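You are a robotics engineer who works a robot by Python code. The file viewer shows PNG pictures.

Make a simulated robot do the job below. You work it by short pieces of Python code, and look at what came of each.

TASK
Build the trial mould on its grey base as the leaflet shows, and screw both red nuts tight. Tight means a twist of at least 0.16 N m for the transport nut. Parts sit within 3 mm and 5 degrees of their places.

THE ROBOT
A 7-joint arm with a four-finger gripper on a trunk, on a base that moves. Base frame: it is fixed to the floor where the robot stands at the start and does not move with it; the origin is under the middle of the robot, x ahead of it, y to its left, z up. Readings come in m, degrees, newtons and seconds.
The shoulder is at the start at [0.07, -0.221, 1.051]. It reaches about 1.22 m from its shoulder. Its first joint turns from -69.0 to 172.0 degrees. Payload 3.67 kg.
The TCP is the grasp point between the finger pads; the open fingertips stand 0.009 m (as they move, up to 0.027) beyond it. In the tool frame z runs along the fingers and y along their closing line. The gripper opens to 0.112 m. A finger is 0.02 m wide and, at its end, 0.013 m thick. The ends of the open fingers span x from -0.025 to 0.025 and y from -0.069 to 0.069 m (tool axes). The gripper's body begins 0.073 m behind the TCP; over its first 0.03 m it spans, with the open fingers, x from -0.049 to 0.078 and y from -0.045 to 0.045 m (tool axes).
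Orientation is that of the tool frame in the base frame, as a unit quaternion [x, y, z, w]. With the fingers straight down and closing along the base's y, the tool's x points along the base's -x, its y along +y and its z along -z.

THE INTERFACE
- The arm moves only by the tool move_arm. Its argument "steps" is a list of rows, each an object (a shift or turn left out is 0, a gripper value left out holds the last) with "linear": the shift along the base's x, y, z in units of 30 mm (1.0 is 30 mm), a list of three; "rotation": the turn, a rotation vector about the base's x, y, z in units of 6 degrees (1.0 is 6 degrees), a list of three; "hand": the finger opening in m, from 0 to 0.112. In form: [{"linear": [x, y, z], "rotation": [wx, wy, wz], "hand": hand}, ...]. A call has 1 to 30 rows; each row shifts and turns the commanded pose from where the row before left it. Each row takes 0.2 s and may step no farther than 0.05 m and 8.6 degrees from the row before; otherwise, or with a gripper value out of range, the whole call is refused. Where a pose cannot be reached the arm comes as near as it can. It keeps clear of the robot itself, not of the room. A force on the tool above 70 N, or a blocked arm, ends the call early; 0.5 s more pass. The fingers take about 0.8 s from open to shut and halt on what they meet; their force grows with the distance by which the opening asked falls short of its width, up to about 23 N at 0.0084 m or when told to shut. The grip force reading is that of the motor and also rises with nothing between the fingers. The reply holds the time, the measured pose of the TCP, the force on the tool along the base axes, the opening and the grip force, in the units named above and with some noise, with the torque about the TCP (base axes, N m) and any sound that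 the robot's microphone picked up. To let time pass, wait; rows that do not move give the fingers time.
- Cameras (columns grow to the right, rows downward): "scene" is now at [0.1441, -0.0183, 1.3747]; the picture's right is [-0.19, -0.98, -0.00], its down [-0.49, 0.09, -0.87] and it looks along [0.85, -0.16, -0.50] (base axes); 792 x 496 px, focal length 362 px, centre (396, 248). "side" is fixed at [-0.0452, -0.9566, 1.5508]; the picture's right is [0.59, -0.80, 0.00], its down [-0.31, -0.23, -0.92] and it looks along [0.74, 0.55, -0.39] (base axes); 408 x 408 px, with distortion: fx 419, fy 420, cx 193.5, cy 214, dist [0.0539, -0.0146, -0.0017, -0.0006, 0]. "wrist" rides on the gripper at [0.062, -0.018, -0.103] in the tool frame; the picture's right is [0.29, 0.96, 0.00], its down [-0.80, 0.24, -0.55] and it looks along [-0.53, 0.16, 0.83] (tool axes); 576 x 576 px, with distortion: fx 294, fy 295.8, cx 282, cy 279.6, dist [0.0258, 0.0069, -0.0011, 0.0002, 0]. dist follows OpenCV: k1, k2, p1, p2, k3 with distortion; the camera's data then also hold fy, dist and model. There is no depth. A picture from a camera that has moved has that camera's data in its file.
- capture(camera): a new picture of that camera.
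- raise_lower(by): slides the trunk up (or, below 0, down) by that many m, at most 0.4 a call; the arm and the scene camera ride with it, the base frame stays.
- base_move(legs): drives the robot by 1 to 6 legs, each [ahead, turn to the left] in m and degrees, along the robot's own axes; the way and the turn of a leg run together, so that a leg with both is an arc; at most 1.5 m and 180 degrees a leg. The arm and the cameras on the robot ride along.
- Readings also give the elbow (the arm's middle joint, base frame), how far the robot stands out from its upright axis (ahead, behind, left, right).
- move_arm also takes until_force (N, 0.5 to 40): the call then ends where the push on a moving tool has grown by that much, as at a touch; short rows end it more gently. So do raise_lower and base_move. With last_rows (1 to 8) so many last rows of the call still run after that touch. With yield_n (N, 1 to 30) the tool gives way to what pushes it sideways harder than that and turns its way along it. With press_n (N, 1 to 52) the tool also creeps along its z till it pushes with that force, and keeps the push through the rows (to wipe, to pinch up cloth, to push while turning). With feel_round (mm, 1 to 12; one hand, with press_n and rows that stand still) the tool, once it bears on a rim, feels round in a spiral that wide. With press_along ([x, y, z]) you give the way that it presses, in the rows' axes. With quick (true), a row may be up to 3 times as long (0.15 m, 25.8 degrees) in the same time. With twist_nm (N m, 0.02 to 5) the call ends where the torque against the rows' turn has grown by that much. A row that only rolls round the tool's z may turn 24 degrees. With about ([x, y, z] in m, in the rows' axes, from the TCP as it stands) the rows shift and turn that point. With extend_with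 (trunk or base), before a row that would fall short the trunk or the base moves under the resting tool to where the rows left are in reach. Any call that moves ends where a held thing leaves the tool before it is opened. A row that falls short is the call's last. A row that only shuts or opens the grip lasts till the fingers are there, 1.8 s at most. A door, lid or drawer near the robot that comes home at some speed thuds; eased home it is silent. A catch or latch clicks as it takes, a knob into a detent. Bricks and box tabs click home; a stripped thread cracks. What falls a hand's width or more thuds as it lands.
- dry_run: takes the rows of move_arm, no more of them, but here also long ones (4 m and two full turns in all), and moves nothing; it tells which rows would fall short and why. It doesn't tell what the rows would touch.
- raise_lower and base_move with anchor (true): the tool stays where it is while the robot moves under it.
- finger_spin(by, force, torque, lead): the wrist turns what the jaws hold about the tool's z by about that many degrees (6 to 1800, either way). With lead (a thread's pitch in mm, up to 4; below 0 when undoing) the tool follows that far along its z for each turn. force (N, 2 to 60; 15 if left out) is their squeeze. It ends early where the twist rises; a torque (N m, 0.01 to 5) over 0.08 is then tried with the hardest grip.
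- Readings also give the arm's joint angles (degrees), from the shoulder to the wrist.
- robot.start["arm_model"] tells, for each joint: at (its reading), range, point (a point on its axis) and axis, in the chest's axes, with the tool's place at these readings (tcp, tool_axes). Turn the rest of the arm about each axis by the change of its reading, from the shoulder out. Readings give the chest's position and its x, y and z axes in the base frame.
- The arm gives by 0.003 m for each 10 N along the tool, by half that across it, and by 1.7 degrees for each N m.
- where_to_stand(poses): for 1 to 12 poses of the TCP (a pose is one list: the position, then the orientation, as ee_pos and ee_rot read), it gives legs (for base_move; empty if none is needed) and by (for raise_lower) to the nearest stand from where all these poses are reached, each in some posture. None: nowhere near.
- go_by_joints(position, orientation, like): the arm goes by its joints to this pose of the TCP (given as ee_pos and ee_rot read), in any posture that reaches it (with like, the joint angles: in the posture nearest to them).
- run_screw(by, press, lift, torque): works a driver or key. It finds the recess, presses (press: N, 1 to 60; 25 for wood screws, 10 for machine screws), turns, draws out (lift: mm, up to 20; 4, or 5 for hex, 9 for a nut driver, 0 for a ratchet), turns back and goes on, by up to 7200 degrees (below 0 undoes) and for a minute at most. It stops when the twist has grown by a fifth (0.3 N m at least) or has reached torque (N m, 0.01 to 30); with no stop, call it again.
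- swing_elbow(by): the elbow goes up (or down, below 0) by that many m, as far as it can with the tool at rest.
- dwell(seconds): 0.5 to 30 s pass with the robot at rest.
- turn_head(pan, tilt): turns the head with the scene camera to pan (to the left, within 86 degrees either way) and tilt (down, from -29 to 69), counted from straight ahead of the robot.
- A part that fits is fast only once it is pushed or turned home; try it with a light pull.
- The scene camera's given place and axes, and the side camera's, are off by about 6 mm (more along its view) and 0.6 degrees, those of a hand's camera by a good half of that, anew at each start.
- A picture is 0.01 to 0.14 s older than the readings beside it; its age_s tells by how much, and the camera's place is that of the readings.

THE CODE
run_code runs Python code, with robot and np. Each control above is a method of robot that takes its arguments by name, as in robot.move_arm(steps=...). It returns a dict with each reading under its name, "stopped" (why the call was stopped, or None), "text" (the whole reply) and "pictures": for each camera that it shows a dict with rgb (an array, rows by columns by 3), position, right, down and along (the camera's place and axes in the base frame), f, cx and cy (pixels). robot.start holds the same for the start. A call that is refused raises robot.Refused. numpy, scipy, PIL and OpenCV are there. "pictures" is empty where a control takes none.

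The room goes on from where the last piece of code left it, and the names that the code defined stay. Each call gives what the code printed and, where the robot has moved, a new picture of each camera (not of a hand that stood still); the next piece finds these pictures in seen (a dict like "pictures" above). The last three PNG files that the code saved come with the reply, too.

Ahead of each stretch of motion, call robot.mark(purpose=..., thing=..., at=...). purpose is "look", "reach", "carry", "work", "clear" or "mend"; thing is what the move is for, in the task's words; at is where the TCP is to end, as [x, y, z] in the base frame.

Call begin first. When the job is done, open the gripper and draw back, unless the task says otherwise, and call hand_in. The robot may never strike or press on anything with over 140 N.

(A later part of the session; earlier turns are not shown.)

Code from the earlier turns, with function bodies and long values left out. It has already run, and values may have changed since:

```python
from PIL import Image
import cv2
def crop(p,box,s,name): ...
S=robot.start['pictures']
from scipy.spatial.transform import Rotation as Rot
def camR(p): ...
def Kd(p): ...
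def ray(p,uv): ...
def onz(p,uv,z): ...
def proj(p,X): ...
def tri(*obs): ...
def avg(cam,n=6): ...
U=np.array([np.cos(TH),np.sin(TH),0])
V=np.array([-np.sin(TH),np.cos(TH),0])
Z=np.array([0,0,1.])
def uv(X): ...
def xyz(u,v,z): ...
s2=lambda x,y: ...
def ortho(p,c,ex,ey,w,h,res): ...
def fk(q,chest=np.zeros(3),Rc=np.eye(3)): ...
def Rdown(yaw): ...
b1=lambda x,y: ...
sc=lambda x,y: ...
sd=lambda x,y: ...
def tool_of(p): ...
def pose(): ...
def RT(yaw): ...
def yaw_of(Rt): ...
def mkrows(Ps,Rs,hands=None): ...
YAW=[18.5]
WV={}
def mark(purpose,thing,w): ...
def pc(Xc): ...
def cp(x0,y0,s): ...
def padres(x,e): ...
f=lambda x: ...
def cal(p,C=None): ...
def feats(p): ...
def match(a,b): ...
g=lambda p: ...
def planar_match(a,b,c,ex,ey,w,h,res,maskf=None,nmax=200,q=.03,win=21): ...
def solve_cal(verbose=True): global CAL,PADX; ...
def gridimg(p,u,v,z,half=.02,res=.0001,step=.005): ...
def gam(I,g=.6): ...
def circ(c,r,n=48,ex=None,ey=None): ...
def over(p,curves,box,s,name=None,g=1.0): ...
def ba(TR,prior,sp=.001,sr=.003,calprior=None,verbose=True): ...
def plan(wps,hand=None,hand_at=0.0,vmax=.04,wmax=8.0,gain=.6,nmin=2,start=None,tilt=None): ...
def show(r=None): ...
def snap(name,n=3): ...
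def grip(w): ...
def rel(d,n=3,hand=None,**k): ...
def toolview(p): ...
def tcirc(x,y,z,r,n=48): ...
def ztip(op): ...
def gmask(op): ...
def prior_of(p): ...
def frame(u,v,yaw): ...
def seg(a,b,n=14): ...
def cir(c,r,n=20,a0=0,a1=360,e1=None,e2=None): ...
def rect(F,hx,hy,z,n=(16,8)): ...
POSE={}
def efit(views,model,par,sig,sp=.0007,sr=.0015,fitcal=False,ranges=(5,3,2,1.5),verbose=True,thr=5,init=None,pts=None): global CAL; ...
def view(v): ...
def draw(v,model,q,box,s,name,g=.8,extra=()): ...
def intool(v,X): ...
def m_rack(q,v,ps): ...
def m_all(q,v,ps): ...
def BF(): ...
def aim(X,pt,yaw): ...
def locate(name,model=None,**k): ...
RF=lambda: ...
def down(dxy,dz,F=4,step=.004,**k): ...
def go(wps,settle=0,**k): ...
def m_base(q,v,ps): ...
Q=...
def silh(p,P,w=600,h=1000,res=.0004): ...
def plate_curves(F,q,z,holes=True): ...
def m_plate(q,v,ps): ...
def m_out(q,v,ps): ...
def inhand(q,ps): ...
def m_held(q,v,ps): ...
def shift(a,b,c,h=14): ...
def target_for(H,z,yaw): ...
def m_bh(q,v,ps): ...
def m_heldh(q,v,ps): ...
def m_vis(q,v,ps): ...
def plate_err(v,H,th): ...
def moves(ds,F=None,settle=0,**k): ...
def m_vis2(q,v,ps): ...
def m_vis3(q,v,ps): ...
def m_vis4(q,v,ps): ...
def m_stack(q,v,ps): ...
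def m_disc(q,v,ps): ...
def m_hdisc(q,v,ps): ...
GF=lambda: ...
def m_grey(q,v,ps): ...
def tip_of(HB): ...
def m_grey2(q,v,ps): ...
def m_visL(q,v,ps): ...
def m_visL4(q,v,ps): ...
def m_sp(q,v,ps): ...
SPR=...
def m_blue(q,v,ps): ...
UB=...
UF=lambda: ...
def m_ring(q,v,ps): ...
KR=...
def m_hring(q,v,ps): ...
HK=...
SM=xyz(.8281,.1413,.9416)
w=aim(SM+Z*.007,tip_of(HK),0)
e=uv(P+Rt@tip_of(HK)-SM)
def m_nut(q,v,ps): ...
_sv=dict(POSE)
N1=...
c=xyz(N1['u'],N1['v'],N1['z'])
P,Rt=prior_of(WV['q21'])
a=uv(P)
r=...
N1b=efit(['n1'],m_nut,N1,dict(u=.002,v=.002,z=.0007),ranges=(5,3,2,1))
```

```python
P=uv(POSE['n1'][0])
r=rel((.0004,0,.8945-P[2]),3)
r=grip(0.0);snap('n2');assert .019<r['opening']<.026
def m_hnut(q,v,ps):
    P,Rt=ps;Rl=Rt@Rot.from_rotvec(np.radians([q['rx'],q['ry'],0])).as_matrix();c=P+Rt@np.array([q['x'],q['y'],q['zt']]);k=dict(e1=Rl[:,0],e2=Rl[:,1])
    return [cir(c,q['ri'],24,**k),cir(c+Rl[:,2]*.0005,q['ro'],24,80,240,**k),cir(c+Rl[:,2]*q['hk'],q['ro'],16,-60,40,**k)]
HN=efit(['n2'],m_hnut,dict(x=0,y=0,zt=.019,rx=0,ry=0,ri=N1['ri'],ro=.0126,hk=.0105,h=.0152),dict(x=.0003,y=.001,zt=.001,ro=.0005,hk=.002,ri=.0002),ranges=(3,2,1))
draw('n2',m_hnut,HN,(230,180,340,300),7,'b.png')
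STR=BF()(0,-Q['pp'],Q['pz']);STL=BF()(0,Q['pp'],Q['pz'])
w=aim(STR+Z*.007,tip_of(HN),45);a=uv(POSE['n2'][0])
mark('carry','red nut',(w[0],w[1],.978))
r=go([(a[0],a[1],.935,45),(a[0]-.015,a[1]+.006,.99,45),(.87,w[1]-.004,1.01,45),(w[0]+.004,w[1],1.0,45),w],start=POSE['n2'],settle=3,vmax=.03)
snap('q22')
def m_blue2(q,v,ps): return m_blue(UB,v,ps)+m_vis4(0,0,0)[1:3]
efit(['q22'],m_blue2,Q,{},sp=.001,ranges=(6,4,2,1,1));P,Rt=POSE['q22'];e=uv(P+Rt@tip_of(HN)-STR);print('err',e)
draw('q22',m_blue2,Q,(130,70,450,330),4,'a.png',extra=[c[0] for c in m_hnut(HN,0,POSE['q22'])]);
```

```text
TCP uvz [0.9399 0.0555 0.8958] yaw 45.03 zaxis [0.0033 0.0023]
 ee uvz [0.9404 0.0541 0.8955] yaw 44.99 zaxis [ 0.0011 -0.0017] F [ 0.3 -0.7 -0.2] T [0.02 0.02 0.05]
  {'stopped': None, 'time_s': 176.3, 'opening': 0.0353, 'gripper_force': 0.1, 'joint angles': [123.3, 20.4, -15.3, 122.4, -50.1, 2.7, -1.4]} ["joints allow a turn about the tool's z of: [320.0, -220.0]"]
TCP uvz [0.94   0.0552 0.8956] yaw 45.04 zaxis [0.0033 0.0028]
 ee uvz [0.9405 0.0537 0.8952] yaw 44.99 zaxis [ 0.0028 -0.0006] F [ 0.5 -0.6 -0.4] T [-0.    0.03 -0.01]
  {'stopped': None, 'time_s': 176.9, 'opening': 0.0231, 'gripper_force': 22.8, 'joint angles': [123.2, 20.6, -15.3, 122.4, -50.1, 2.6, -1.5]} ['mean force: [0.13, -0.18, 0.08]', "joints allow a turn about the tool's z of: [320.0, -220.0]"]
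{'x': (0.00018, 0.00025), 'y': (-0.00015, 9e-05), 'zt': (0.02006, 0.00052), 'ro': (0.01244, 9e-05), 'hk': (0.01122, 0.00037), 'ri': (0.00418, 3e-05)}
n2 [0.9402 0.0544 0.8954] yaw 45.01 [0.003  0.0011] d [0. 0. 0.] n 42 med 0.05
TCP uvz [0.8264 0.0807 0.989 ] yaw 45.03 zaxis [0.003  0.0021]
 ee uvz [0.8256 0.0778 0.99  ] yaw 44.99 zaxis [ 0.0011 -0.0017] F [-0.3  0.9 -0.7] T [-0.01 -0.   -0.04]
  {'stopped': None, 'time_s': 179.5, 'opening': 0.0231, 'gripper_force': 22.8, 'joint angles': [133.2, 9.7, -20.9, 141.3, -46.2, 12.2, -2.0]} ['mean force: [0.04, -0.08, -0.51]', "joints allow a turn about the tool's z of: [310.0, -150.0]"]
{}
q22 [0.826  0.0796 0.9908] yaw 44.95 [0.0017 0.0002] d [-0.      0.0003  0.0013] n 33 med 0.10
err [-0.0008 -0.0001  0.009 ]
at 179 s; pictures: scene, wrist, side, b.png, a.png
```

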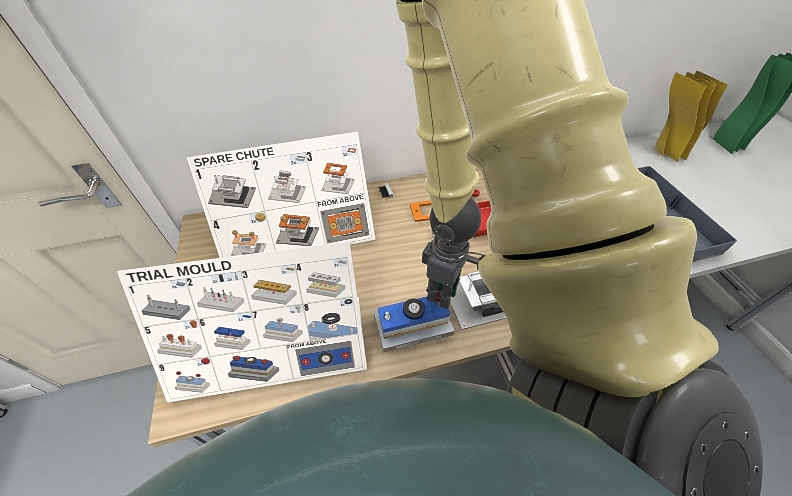

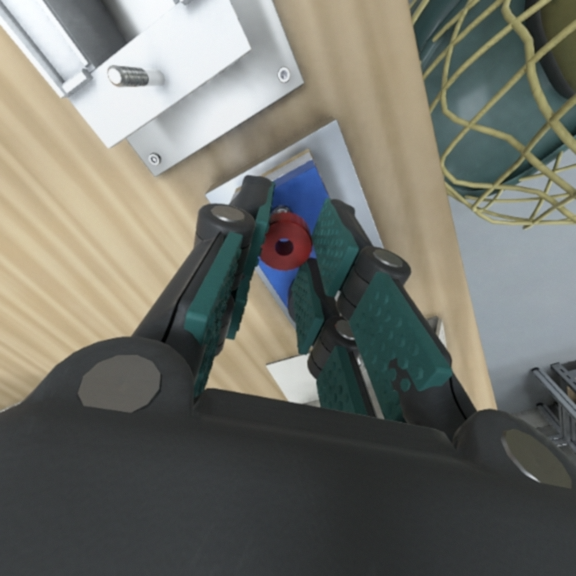

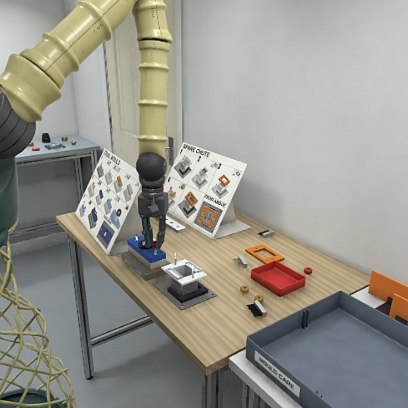

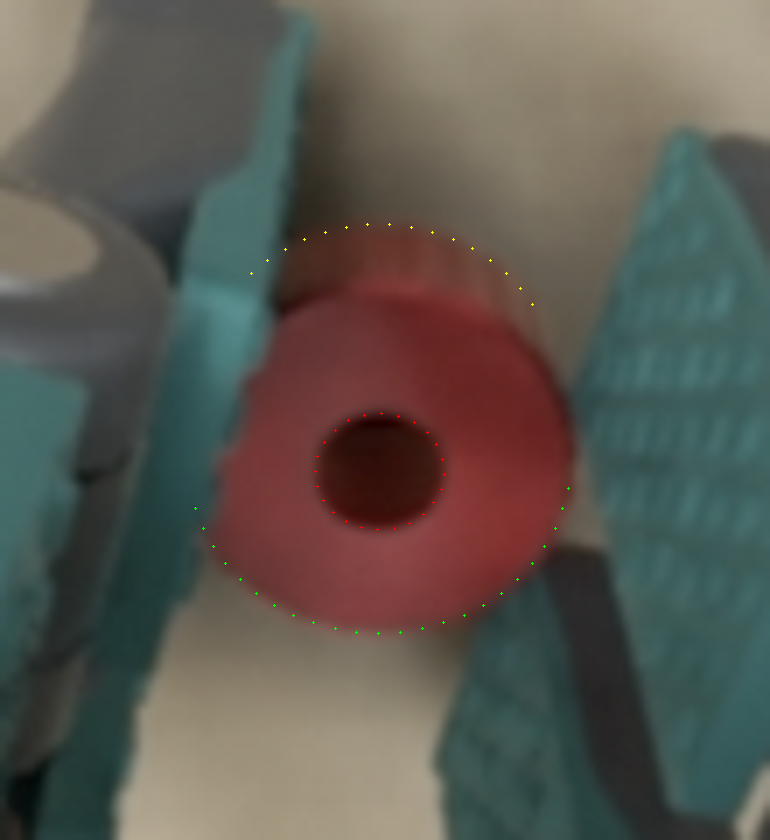

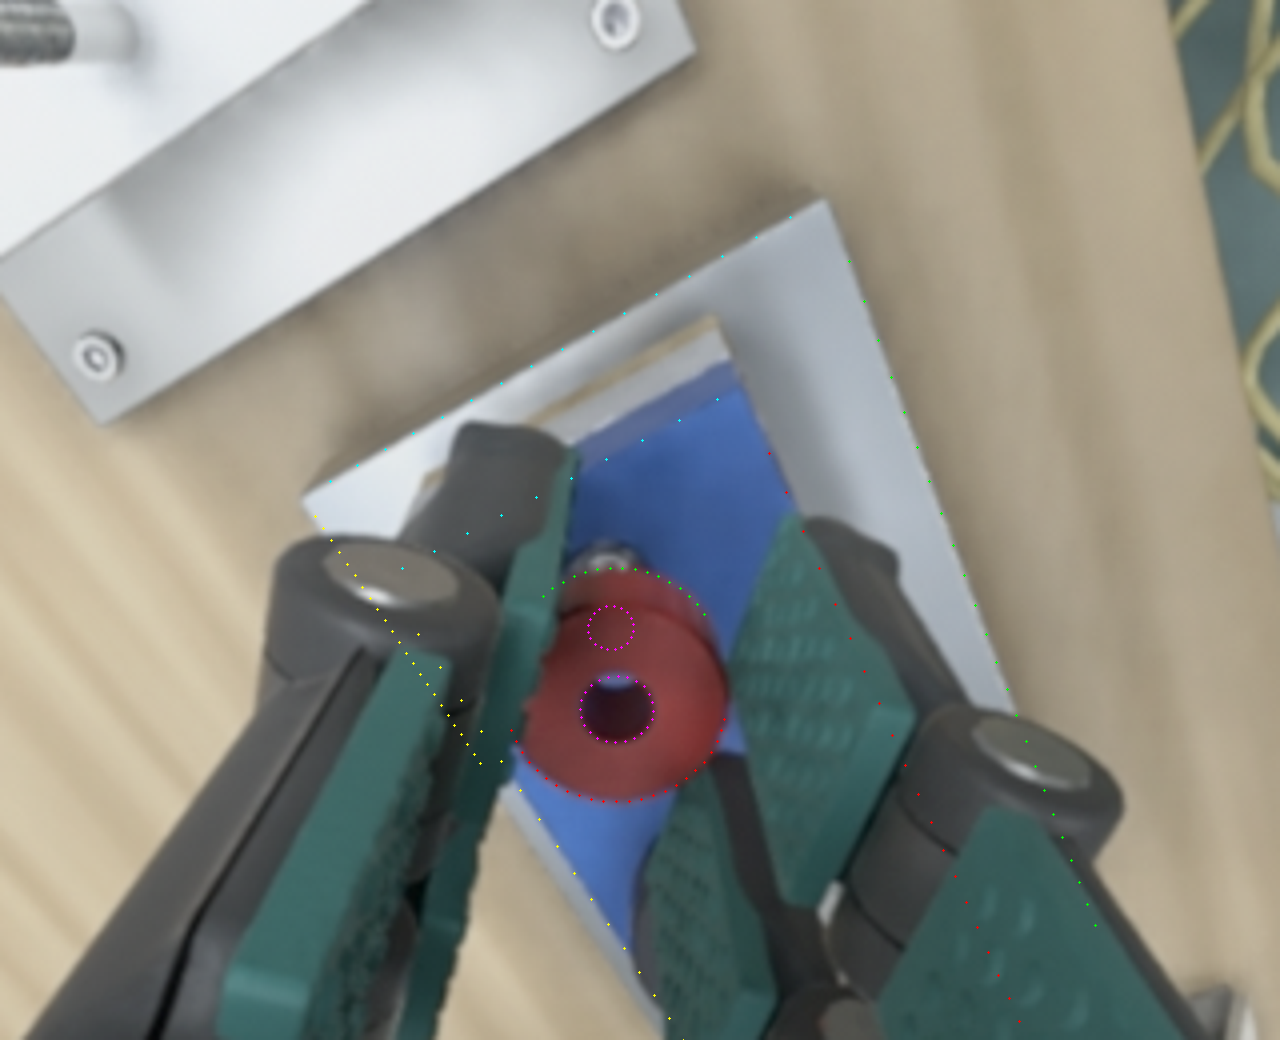

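```python
def gmask(op):
    m=np.zeros((576,576),np.uint8);tv=toolview(S['wrist'])
    cv2.fillPoly(m,[np.array([(0,408),(30,392),(55,358),(95,338),(140,334),(175,347),(194,372),(196,392),(210,386),(440,427),(455,432),(470,410),(500,405),(540,422),(576,452),(576,576),(0,576)],np.int32)],1)
    h=op/2;zt=ztip(op);t=np.linspace(0,2*np.pi,12)
    for s in(-1,1):
        for xs in((.0045,.0255),(-.0255,-.0045)):
            kn=[(h+.011+.007*np.cos(a),zt-.042+.007*np.sin(a)) for a in t]
            for yz in([(h,zt),(h+.013,zt),(h,zt-.04),(h+.013,zt-.04)],kn,kn+[(h+.002,zt-.05),(.02,-.06),(.034,-.066)]):
                X=np.array([(x,s*y,z) for x in xs for y,z in yz])
                cv2.fillConvexPoly(m,cv2.convexHull(proj(tv,X).clip(-3000,3000).astype(np.int32)),1)
    return cv2.dilate(m,np.ones((7,7),np.uint8))
c1_=tri((view('q17'),(141.5,63)),(view('q10'),(390,72)),(view('b1'),(123.5,20)))[0];c2_=tri((view('q17'),(138.5,230.5)),(view('b5'),(91,69)),(view('b1'),(124,217.5)))[0]
print(uv(c1_),uv(c2_))
a,b=uv(c1_),uv(c2_)
CP=dict(u=(a[0]+b[0])/2,v=(a[1]+b[1])/2,yaw=np.degrees(np.arctan2(b[1]-a[1],b[0]-a[0])),z=(a[2]+b[2])/2,w=(b[0]-a[0])/2)
def m_ch(q):
    F=frame(q['u'],q['v'],q['yaw']);z=q['z'];w=q['w']
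    return [seg(F(-w,0,z),F(w,0,z),24),seg(F(-w,0,z),F(-w,-.04,z),12),seg(F(w,0,z),F(w,-.018,z),8)]
def m_f(q,v,ps): return m_ch(q)+(m_base(Q,v,ps) if v[0]=='b' else m_grey(Q,v,ps))
CP=efit(['b1','b2','b4','b5','b8','q10','q11'],m_f,CP,dict(u=.002,v=.002,yaw=1,z=.003,w=.002),ranges=(3,2,1))
def m_lm(q,v,ps): return m_ch(CP)+m_blue2(q,v,ps)[:4]+m_blue2(q,v,ps)[6:]
efit(['q22'],m_lm,Q,{},sp=.001,ranges=(2,1,1));P,Rt=POSE['q22']
HN2=efit(['q22'],m_hnut,HN,dict(x=.0003,y=.001,zt=.001),ranges=(2,1));POSE['q22']=(P,Rt)
e=uv(P+Rt@tip_of(HN)-STR);print('err',e)
draw('q22',m_lm,Q,(100,20,450,330),3.5,'a.png',extra=[circ(UF()(0,-Q['pp'],UB['z']),.007)]);
```

```text
[0.7848 0.0319 0.8614] [0.9096 0.03   0.8594]
{'u': (0.84659, 5e-05), 'v': (0.03144, 4e-05), 'yaw': (-0.47251, 0.03162), 'z': (0.86365, 0.00013), 'w': (0.06128, 6e-05)}
b1 [0.8439 0.1465 0.9899] yaw -0.05 [ 0.0022 -0.0062] d [-0.0001 -0.0002  0.0004] n 183 med 0.12
b2 [0.8426 0.1412 0.925 ] yaw -0.06 [0.0009 0.0024] d [0.0002 0.     0.    ] n 130 med 0.12
b4 [0.8428 0.1422 0.9856] yaw -0.10 [0.0028 0.0032] d [ 0.0007  0.0005 -0.0007] n 162 med 0.12
b5 [0.8359 0.1241 0.9488] yaw 54.88 [ 0.0029 -0.0018] d [-0.     -0.0008  0.0001] n 82 med 0.11
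b8 [0.8364 0.1262 0.9246] yaw 54.91 [ 0.0014 -0.0026] d [-0.0001 -0.0004  0.0003] n 78 med 0.09
q10 [0.8265 0.1118 0.9726] yaw 89.03 [ 0.0011 -0.0007] d [ 0.001   0.0004 -0.0002] n 125 med 0.11
q11 [0.8275 0.1134 0.9691] yaw 89.03 [ 0.0011 -0.0021] d [ 0.0005  0.0008 -0.0005] n 127 med 0.11
{}
q22 [0.826  0.0797 0.9905] yaw 44.91 [0.0007 0.0013] d [-0.      0.0004  0.001 ] n 81 med 0.15
{'x': (0.00034, 0.00014), 'y': (-0.00013, 7e-05), 'zt': (0.01985, 0.00028)}
q22 [0.826  0.0793 0.9895] yaw 45.01 [0.002  0.0002] d [0. 0. 0.] n 43 med 0.09
err [-0.0008 -0.      0.0087]
at 179 s; pictures: a.png
```

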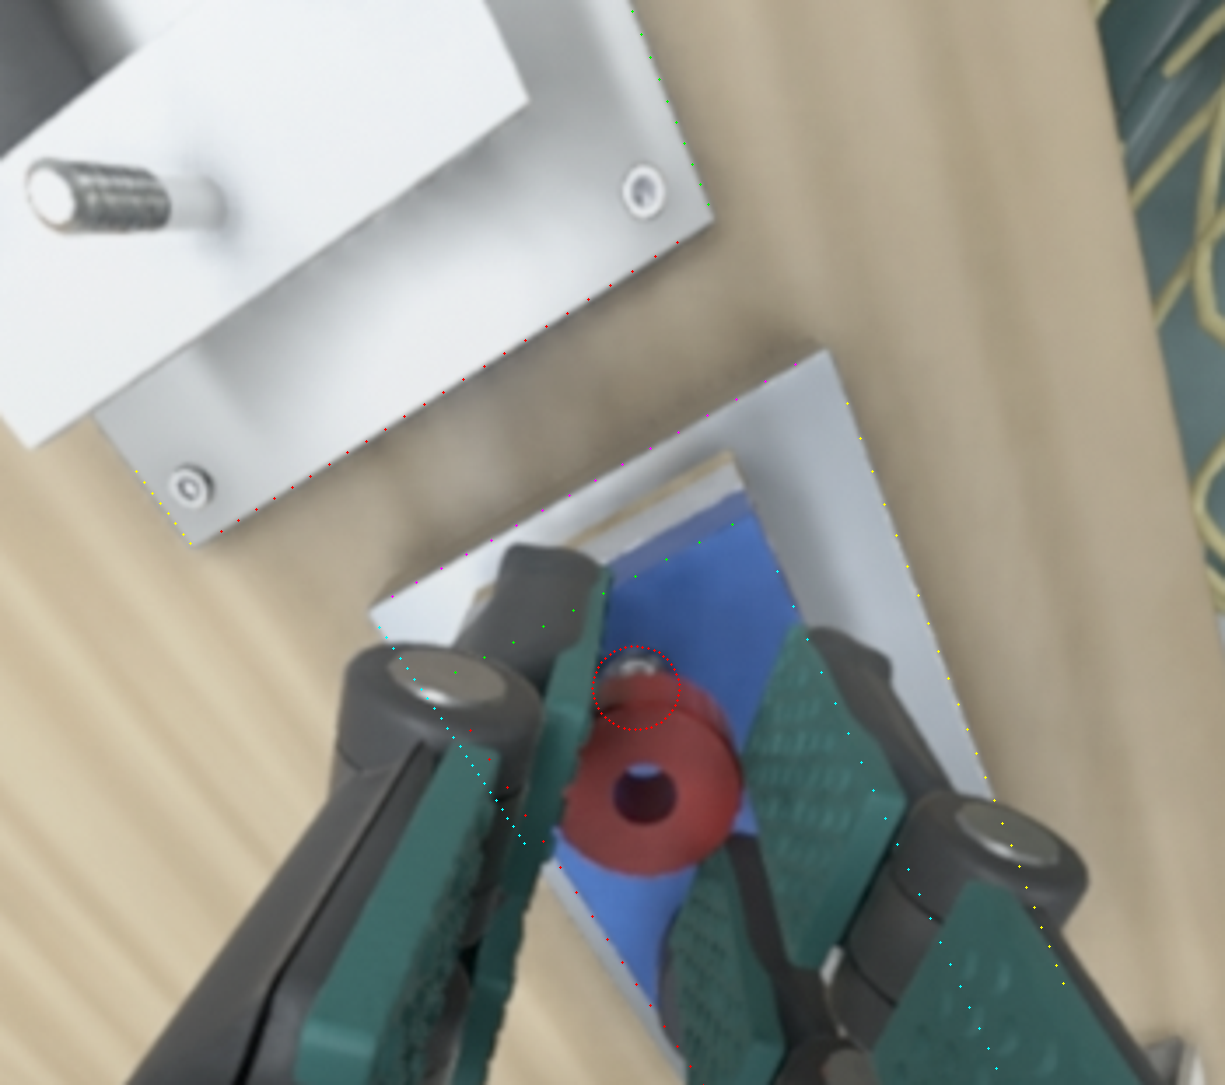

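```python
r=down((.0007,.0001),.0087+.008,F=4,step=.0022)
snap('q23');efit(['q23'],m_lm,Q,{},sp=.001,ranges=(5,3,2,1,1));P,Rt=POSE['q23'];e=uv(P+Rt@tip_of(HN)-STR);print('err',e)
HN2=efit(['q23'],m_hnut,HN,dict(x=.0003,y=.001,zt=.001),ranges=(2,1));POSE['q23']=(P,Rt)
draw('q23',m_lm,Q,(180,100,400,330),5,'a.png',extra=[c[0] for c in m_hnut(HN,0,POSE['q23'])]+[circ(STR,Q['sr'],24)])
crop(avg('side',4),(125,215,185,275),14,'b.png')
```

```text
TCP uvz [0.8271 0.0815 0.9736] yaw 45.02 zaxis [0.0018 0.0012]
 ee uvz [0.8275 0.0794 0.9731] yaw 44.85 zaxis [ 0.0021 -0.0034] F [-2.3 -3.4 -2.1] T [-0.09 -0.    0.01]
  {'stopped': "stopped in row 8: the force on the tool changed by as much as was asked; the commanded pose now lies on the row's line, as far along as the tool got", 'time_s': 181.9, 'opening': 0.0231, 'gripper_force': 22.3, 'joint angles': [130.2, 8.5, -20.9, 140.4, -46.5, 14.5, -0.6]} ["joints allow a turn about the tool's z of: [310.0, -140.0]"]
{}
q23 [0.8272 0.0796 0.9733] yaw 44.87 [0.0002 0.001 ] d [-0.0001 -0.0008 -0.0001] n 77 med 0.15
err [ 0.0004 -0.0001 -0.0085]
{'x': (0.00059, 0.00014), 'y': (-0.00022, 7e-05), 'zt': (0.01966, 0.00029)}
q23 [0.8273 0.0804 0.9734] yaw 44.93 [ 0.002  -0.0011] d [0. 0. 0.] n 44 med 0.18
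at 182 s; pictures: scene, wrist, side, a.png, b.png
```

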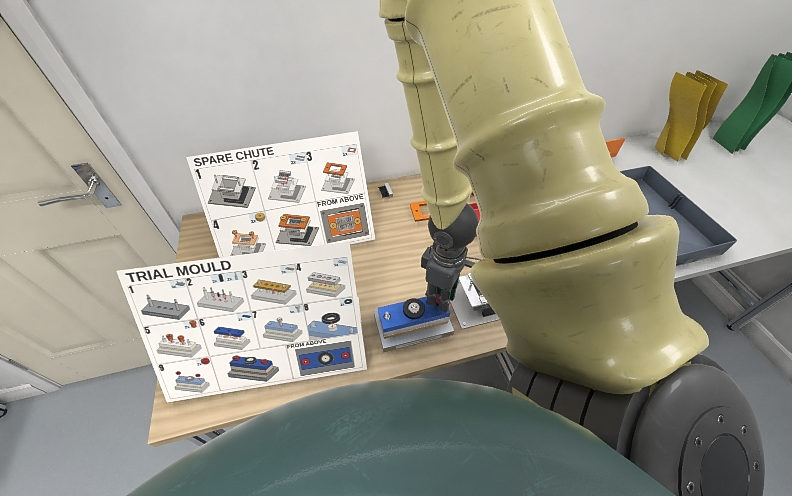

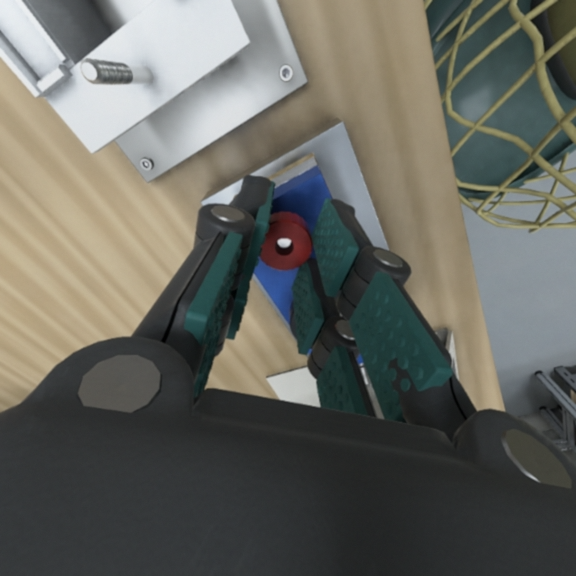

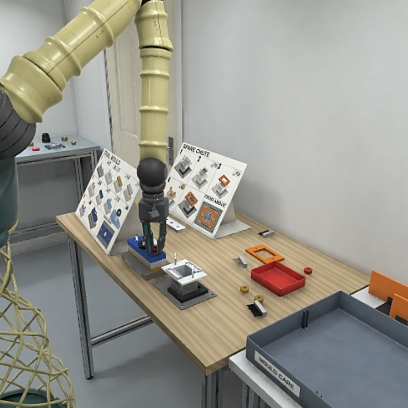

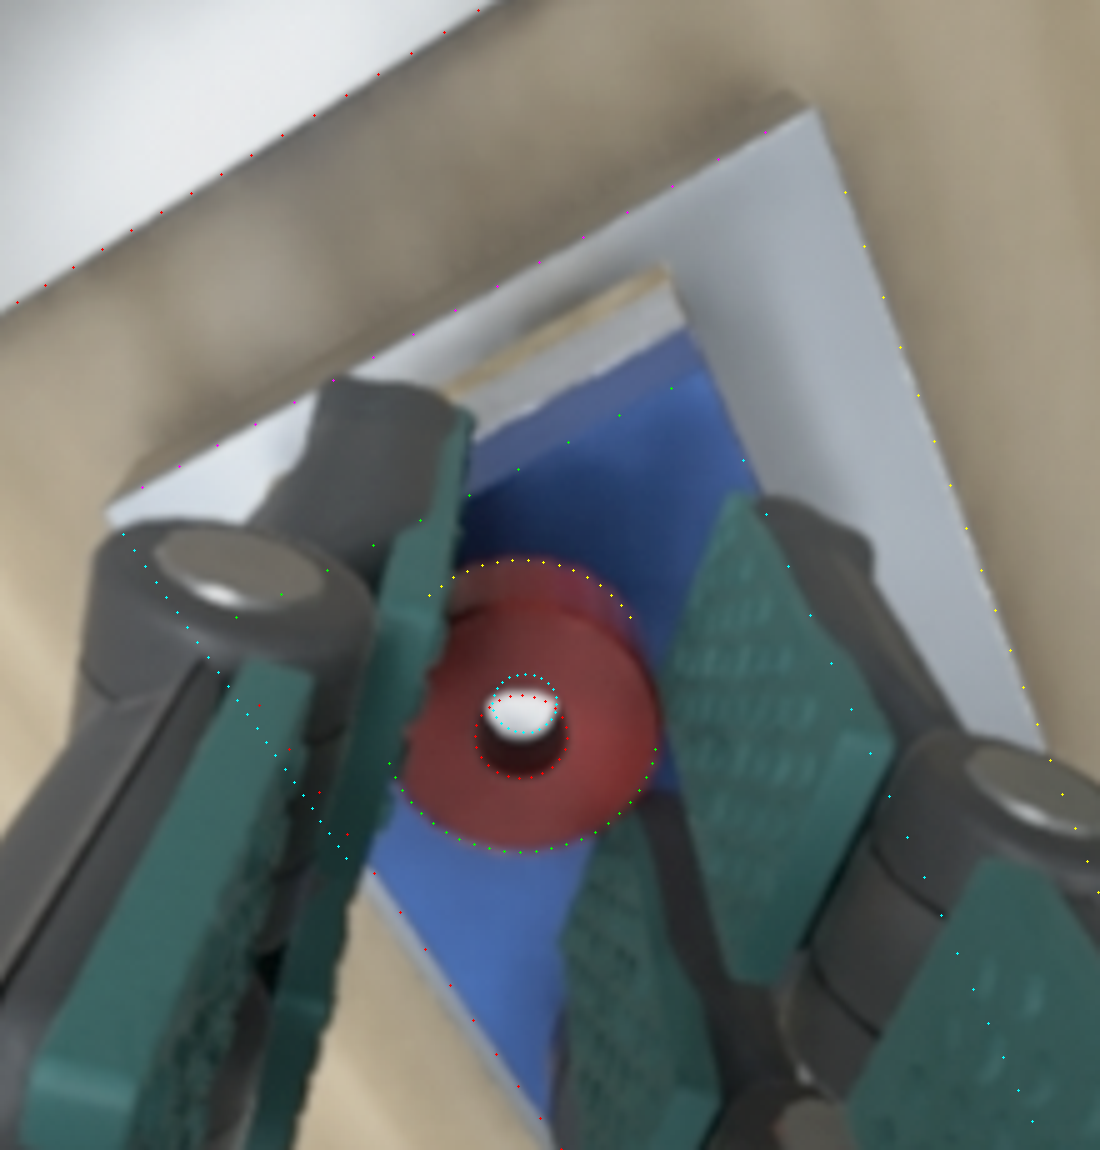

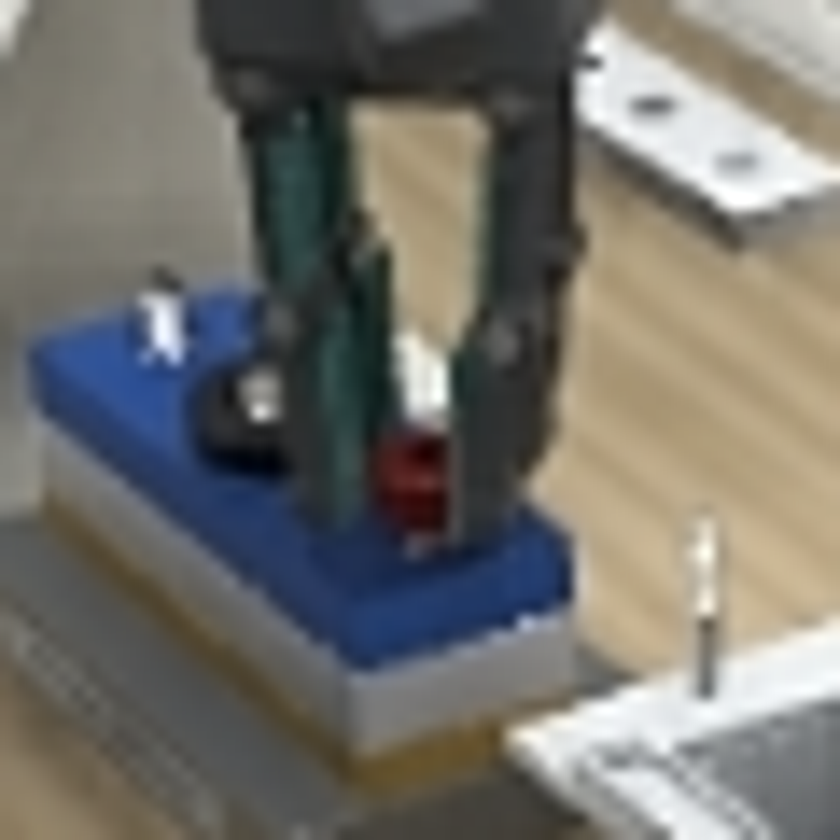

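```python
mark('work','red nut',(.827,.0795,.968))
r=moves([(-.0003,-.0003,-.0004)],settle=1)
r=robot.finger_spin(by=360,force=15,torque=0.25,lead=1.25);show(r);print(r['text'])
snap('q24');efit(['q24'],m_lm,Q,{},sp=.001,ranges=(5,3,2,1,1));P,Rt=POSE['q24']
def m_onstud(q,v,ps):
    P,Rt=ps;c=q['st']*[1,1,0]+Z*q['z']+q['du']*U+q['dv']*V;e1=Rt[:,0]*[1,1,0];e2=Rt[:,1]*[1,1,0];k=dict(e1=e1,e2=e2)
    return q['lm'](Q,v,ps)+[cir(c,HN['ri'],16,90,230,**k),cir(c-Z*.0005,HN['ro'],24,80,240,**k),cir(c-Z*HN['hk'],HN['ro'],16,-60,40,**k)]
def nutz(v,st,lm,z0): 
    q=efit([v],m_onstud,dict(st=st,lm=lm,z=z0,du=0,dv=0),dict(z=.003,du=.00005,dv=.00005),sp=.001,ranges=(3,2,1,1));return q
n23=nutz('q23',STR,m_lm,.953);n24=nutz('q24',STR,m_lm,.952)
draw('q24',m_onstud,n24,(180,100,400,330),5,'a.png');
```

```text
TCP uvz [0.8271 0.0816 0.9736] yaw 45.02 zaxis [0.0023 0.0007]
 ee uvz [0.8275 0.0794 0.9731] yaw 44.85 zaxis [ 0.0021 -0.0034] F [-1.4 -3.3  1.8] T [-0.1  -0.03  0.  ]
  {'stopped': None, 'time_s': 182.3, 'opening': 0.0231, 'gripper_force': 22.8, 'joint angles': [130.1, 8.5, -20.9, 140.4, -46.4, 14.5, -0.6]} ["joints allow a turn about the tool's z of: [310.0, -140.0]"]
TCP uvz [0.825  0.0792 0.9731] yaw -135.20 zaxis [-0.0032 -0.0028]
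 ee uvz [0.8268 0.079  0.974 ] yaw -135.37 zaxis [-0.0028  0.0007] F [ 1.3 -0.7  0.2] T [-0.01 -0.03 -0.01]
  {'stopped': None, 'time_s': 196.4, 'opening': 0.0351, 'gripper_force': 0.1, 'joint angles': [136.8, 30.1, -12.5, 140.3, 51.2, 15.7, 73.6]} ['mean force: [-0.02, -0.53, -0.52]', 'fingers rolled: 360.0', 'strokes: 3']
time_s: 196.4
ee_pos: [0.8091, -0.1874, 0.974]
ee_rot: [0.974, 0.226, -0.001, -0.001]
ft_force: [1.0, -1.1, 0.2]
mean force: [-0.02, -0.53, -0.52]
wrist_torque: [-0.02, -0.02, -0.01]
opening: 0.0351
gripper_force: 0.1
joint angles: [136.8, 30.1, -12.5, 140.3, 51.2, 15.7, 73.6]
elbow: [0.7998, -0.2999, 1.6637]
trunk travel left (down, up): [-0.81, 0.03]
robot x, y, heading: [0.3941, 0.1943, 0.1]
stands out: [0.499, 0.28, 0.3, 0.58]
chest position: [0.3967, 0.1884, 1.3618]
chest axes: [[1.0, 0.0037, 0.0], [-0.0037, 1.0, 0.0008], [0.0, -0.0008, 1.0]]
head pan, tilt: [-35.0, 50.0]
fingers rolled: 360.0
strokes: 3
{}
q24 [0.8264 0.0789 0.9729] yaw -135.25 [-0.0054 -0.0017] d [ 0.0005 -0.0002 -0.0007] n 83 med 0.09
{'z': (0.95308, 0.00024), 'du': (1e-05, 5e-05), 'dv': (-2e-05, 5e-05)}
q23 [0.827  0.0799 0.973 ] yaw 44.89 [ 0.002  -0.0011] d [-0.0003 -0.0006 -0.0004] n 114 med 0.16
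{'z': (0.95209, 0.0002), 'du': (5e-05, 5e-05), 'dv': (1e-05, 5e-05)}
q24 [0.8259 0.0789 0.9728] yaw -135.27 [-0.0015 -0.0009] d [ 0.     -0.0002 -0.0007] n 132 med 0.09
at 196 s; pictures: scene, wrist, side, a.png
```

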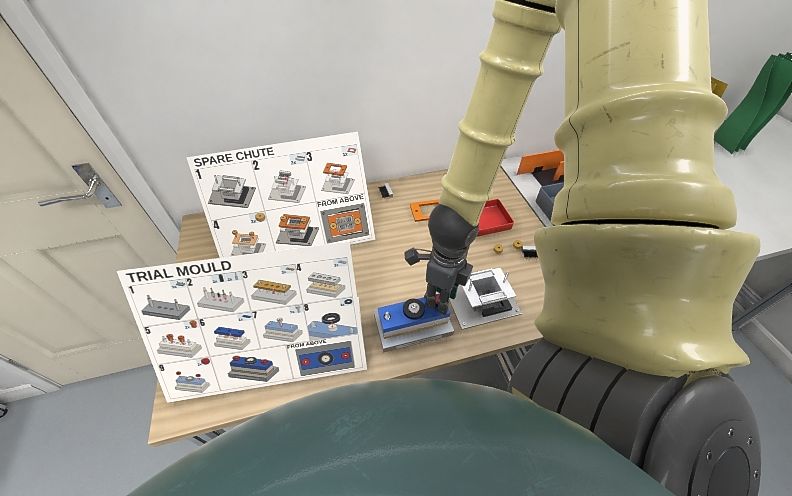

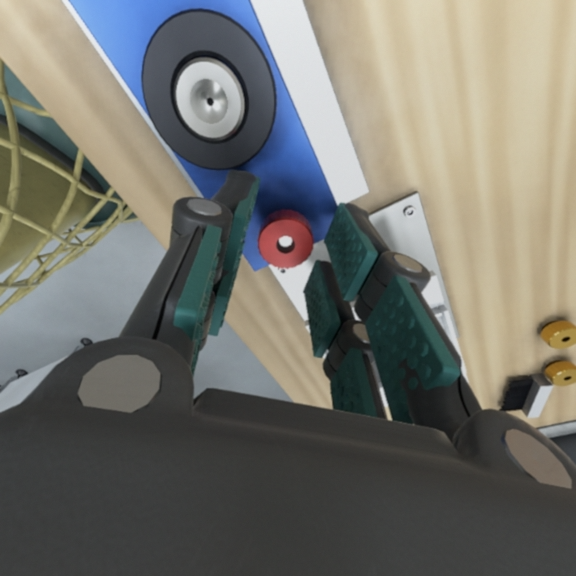

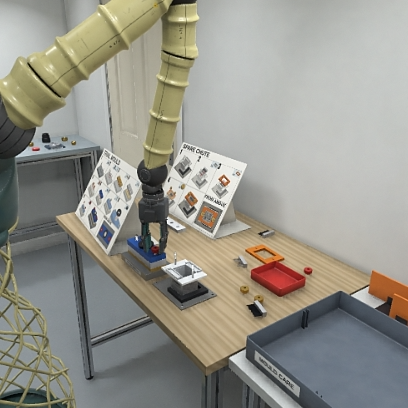

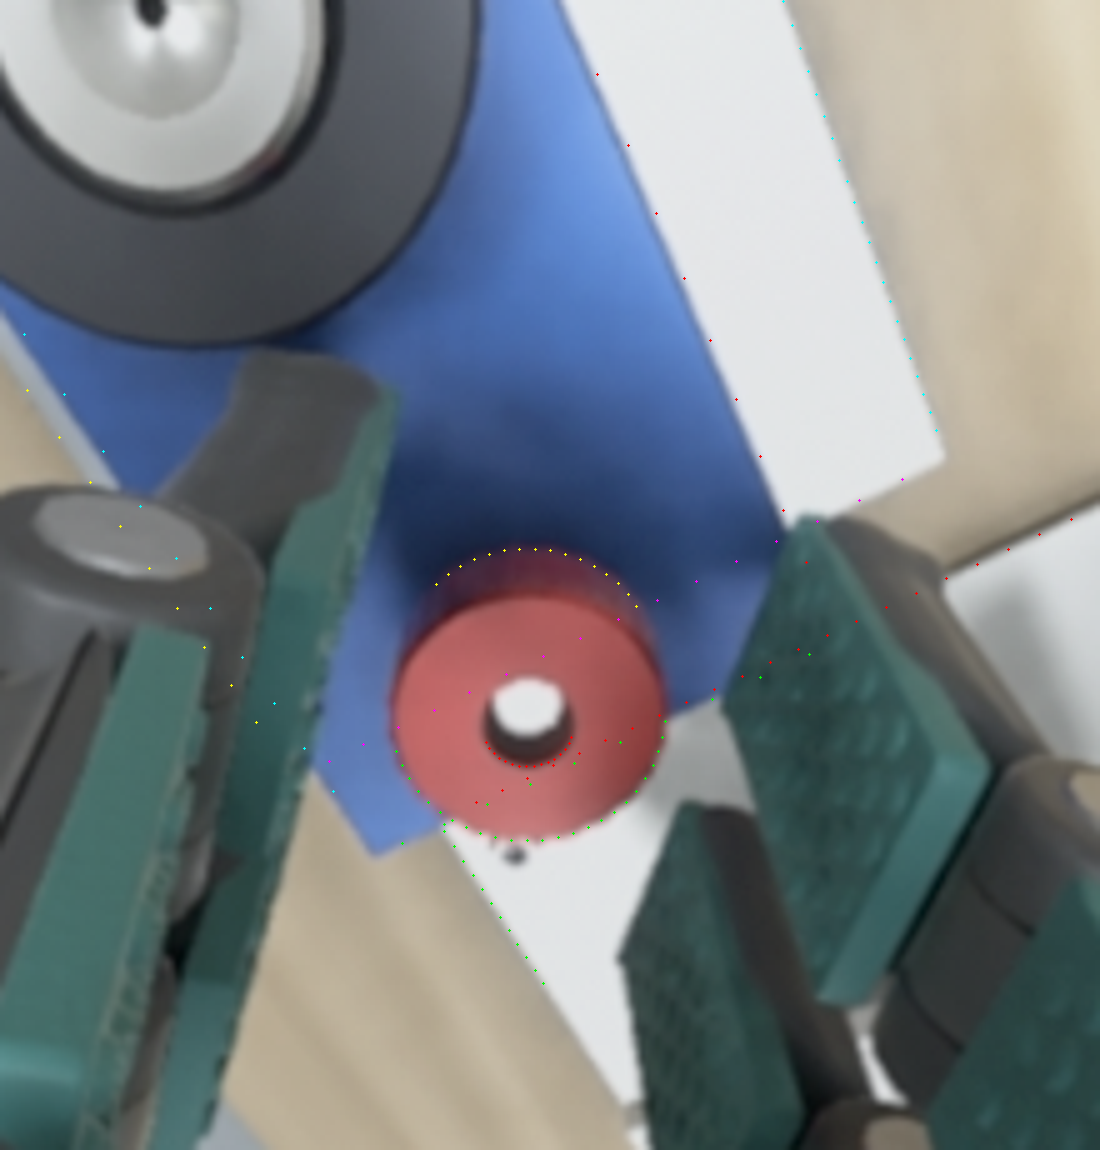

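```python
r=robot.finger_spin(by=720,force=15,torque=0.25,lead=1.25);show(r)
YAW[0]=yaw_of(pose()[1])
def m_lmR(q,v,ps): return m_lm(q,v,ps)+[cir(SM,SPR['ri'],20)]
snap('q25');efit(['q25'],m_lmR,Q,{},sp=.001,ranges=(5,3,2,1,1))
n25=nutz('q25',STR,m_lmR,.9497)
draw('q25',m_onstud,n25,(180,100,400,330),5,'a.png');
```

```text
TCP uvz [0.8254 0.0792 0.9695] yaw -136.05 zaxis [ 0.0021 -0.0102]
 ee uvz [0.8265 0.0779 0.9721] yaw -136.10 zaxis [ 0.0024 -0.0079] F [-0.7  0.4 -0.3] T [ 0.01  0.01 -0.01]
  {'stopped': None, 'time_s': 232.3, 'opening': 0.0351, 'gripper_force': 0.3, 'joint angles': [138.0, 36.9, -9.8, 140.3, 60.4, 22.5, 62.8]} ['mean force: [-0.32, -0.19, -0.51]', 'fingers rolled: 720.0', 'strokes: 6']
{}
q25 [0.8267 0.0788 0.9708] yaw -136.02 [-0.0002 -0.0103] d [0.0008 0.0003 0.    ] n 96 med 0.12
{'z': (0.94839, 0.00016), 'du': (7e-05, 4e-05), 'dv': (-0.0, 5e-05)}
q25 [0.8265 0.0791 0.9702] yaw -136.19 [ 0.0023 -0.0124] d [ 0.0006  0.0005 -0.0006] n 148 med 0.17
at 232 s; pictures: scene, wrist, side, a.png
```

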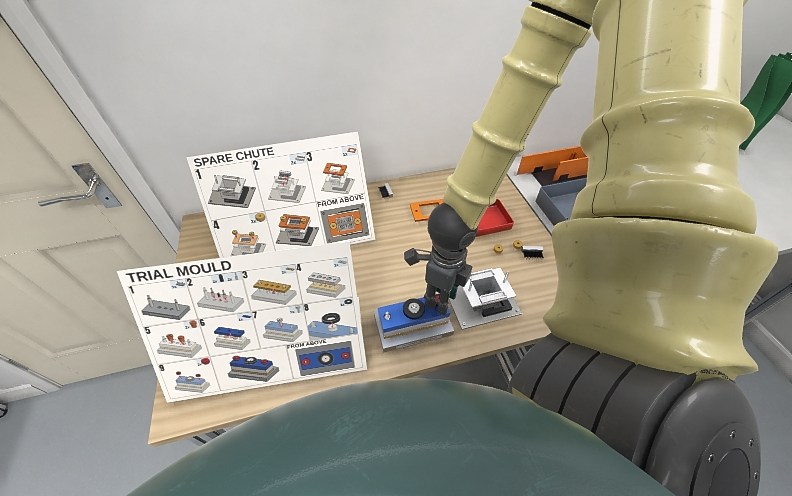

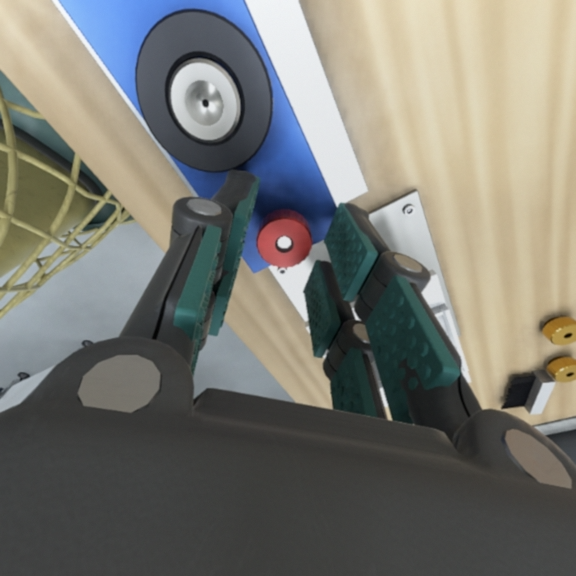

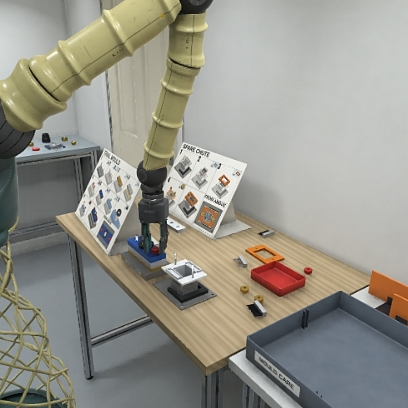

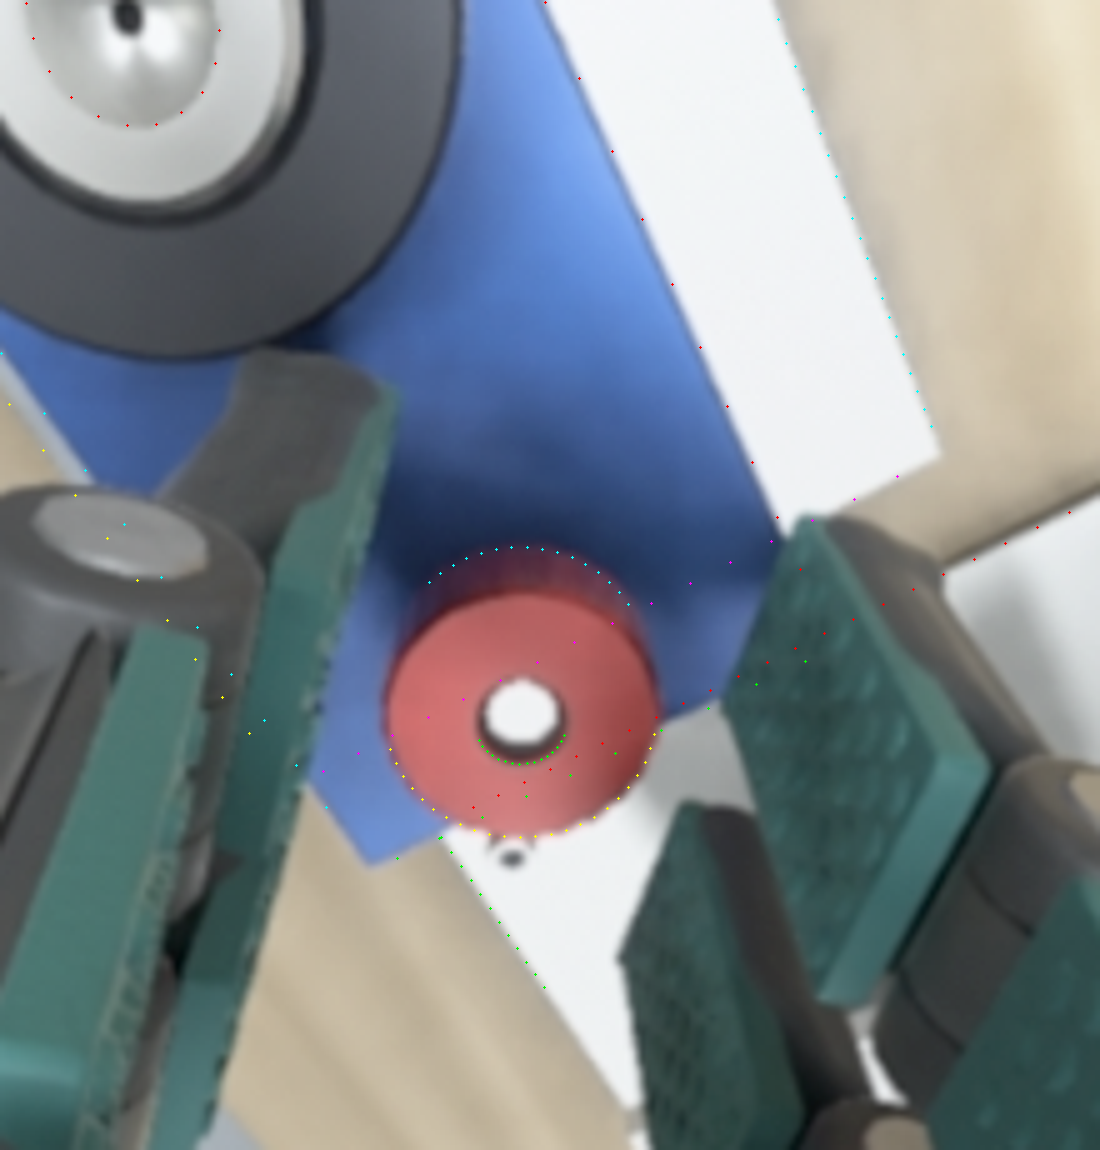

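```python
r=robot.finger_spin(by=1080,force=15,torque=0.25,lead=0.3);show(r);print(r['text'])
YAW[0]=yaw_of(pose()[1])
snap('q26');efit(['q26'],m_lmR,Q,{},sp=.001,ranges=(5,3,2,1,1))
n26=nutz('q26',STR,m_lmR,.9465)
draw('q26',m_onstud,n26,(180,100,400,330),5,'a.png');
```

```text
TCP uvz [0.8261 0.0778 0.9712] yaw -82.77 zaxis [ 0.0088 -0.006 ]
 ee uvz [0.8267 0.0782 0.9713] yaw -82.78 zaxis [ 0.0068 -0.0043] F [-0.2  0.7  0.7] T [ 0.02 -0.03  0.02]
  {'stopped': 'the twist at the wrist rose to the torque asked for', 'time_s': 256.8, 'opening': 0.0355, 'gripper_force': 0.0, 'joint angles': [135.8, 27.1, -13.4, 140.3, 41.4, 14.0, 32.1]} ['mean force: [-0.29, 0.96, 0.7]', 'fingers rolled: 365.0', 'strokes: 5']
time_s: 256.8
ee_pos: [0.8088, -0.1882, 0.9713]
ee_rot: [0.773, 0.634, 0.0, 0.004]
ft_force: [0.0, 0.7, 0.7]
mean force: [-0.29, 0.96, 0.7]
wrist_torque: [0.01, -0.04, 0.02]
opening: 0.0355
gripper_force: 0.0
joint angles: [135.8, 27.1, -13.4, 140.3, 41.4, 14.0, 32.1]
elbow: [0.8146, -0.2777, 1.6679]
trunk travel left (down, up): [-0.81, 0.03]
robot x, y, heading: [0.3941, 0.1943, 0.1]
stands out: [0.51, 0.28, 0.3, 0.553]
chest position: [0.397, 0.1887, 1.3618]
chest axes: [[1.0, 0.0037, -0.0002], [-0.0037, 1.0, 0.0005], [0.0002, -0.0005, 1.0]]
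head pan, tilt: [-35.0, 50.0]
fingers rolled: 365.0
strokes: 5
stopped: the twist at the wrist rose to the torque asked for
{}
q26 [0.8274 0.0791 0.972 ] yaw -82.86 [ 0.0052 -0.0052] d [0.0011 0.0011 0.0007] n 47 med 0.16
{'z': (0.94929, 0.0002), 'du': (0.0, 4e-05), 'dv': (1e-05, 5e-05)}
q26 [0.8275 0.0786 0.9718] yaw -82.87 [ 0.0047 -0.0043] d [0.0011 0.0006 0.0006] n 103 med 0.11
at 257 s; pictures: scene, wrist, side, a.png
```

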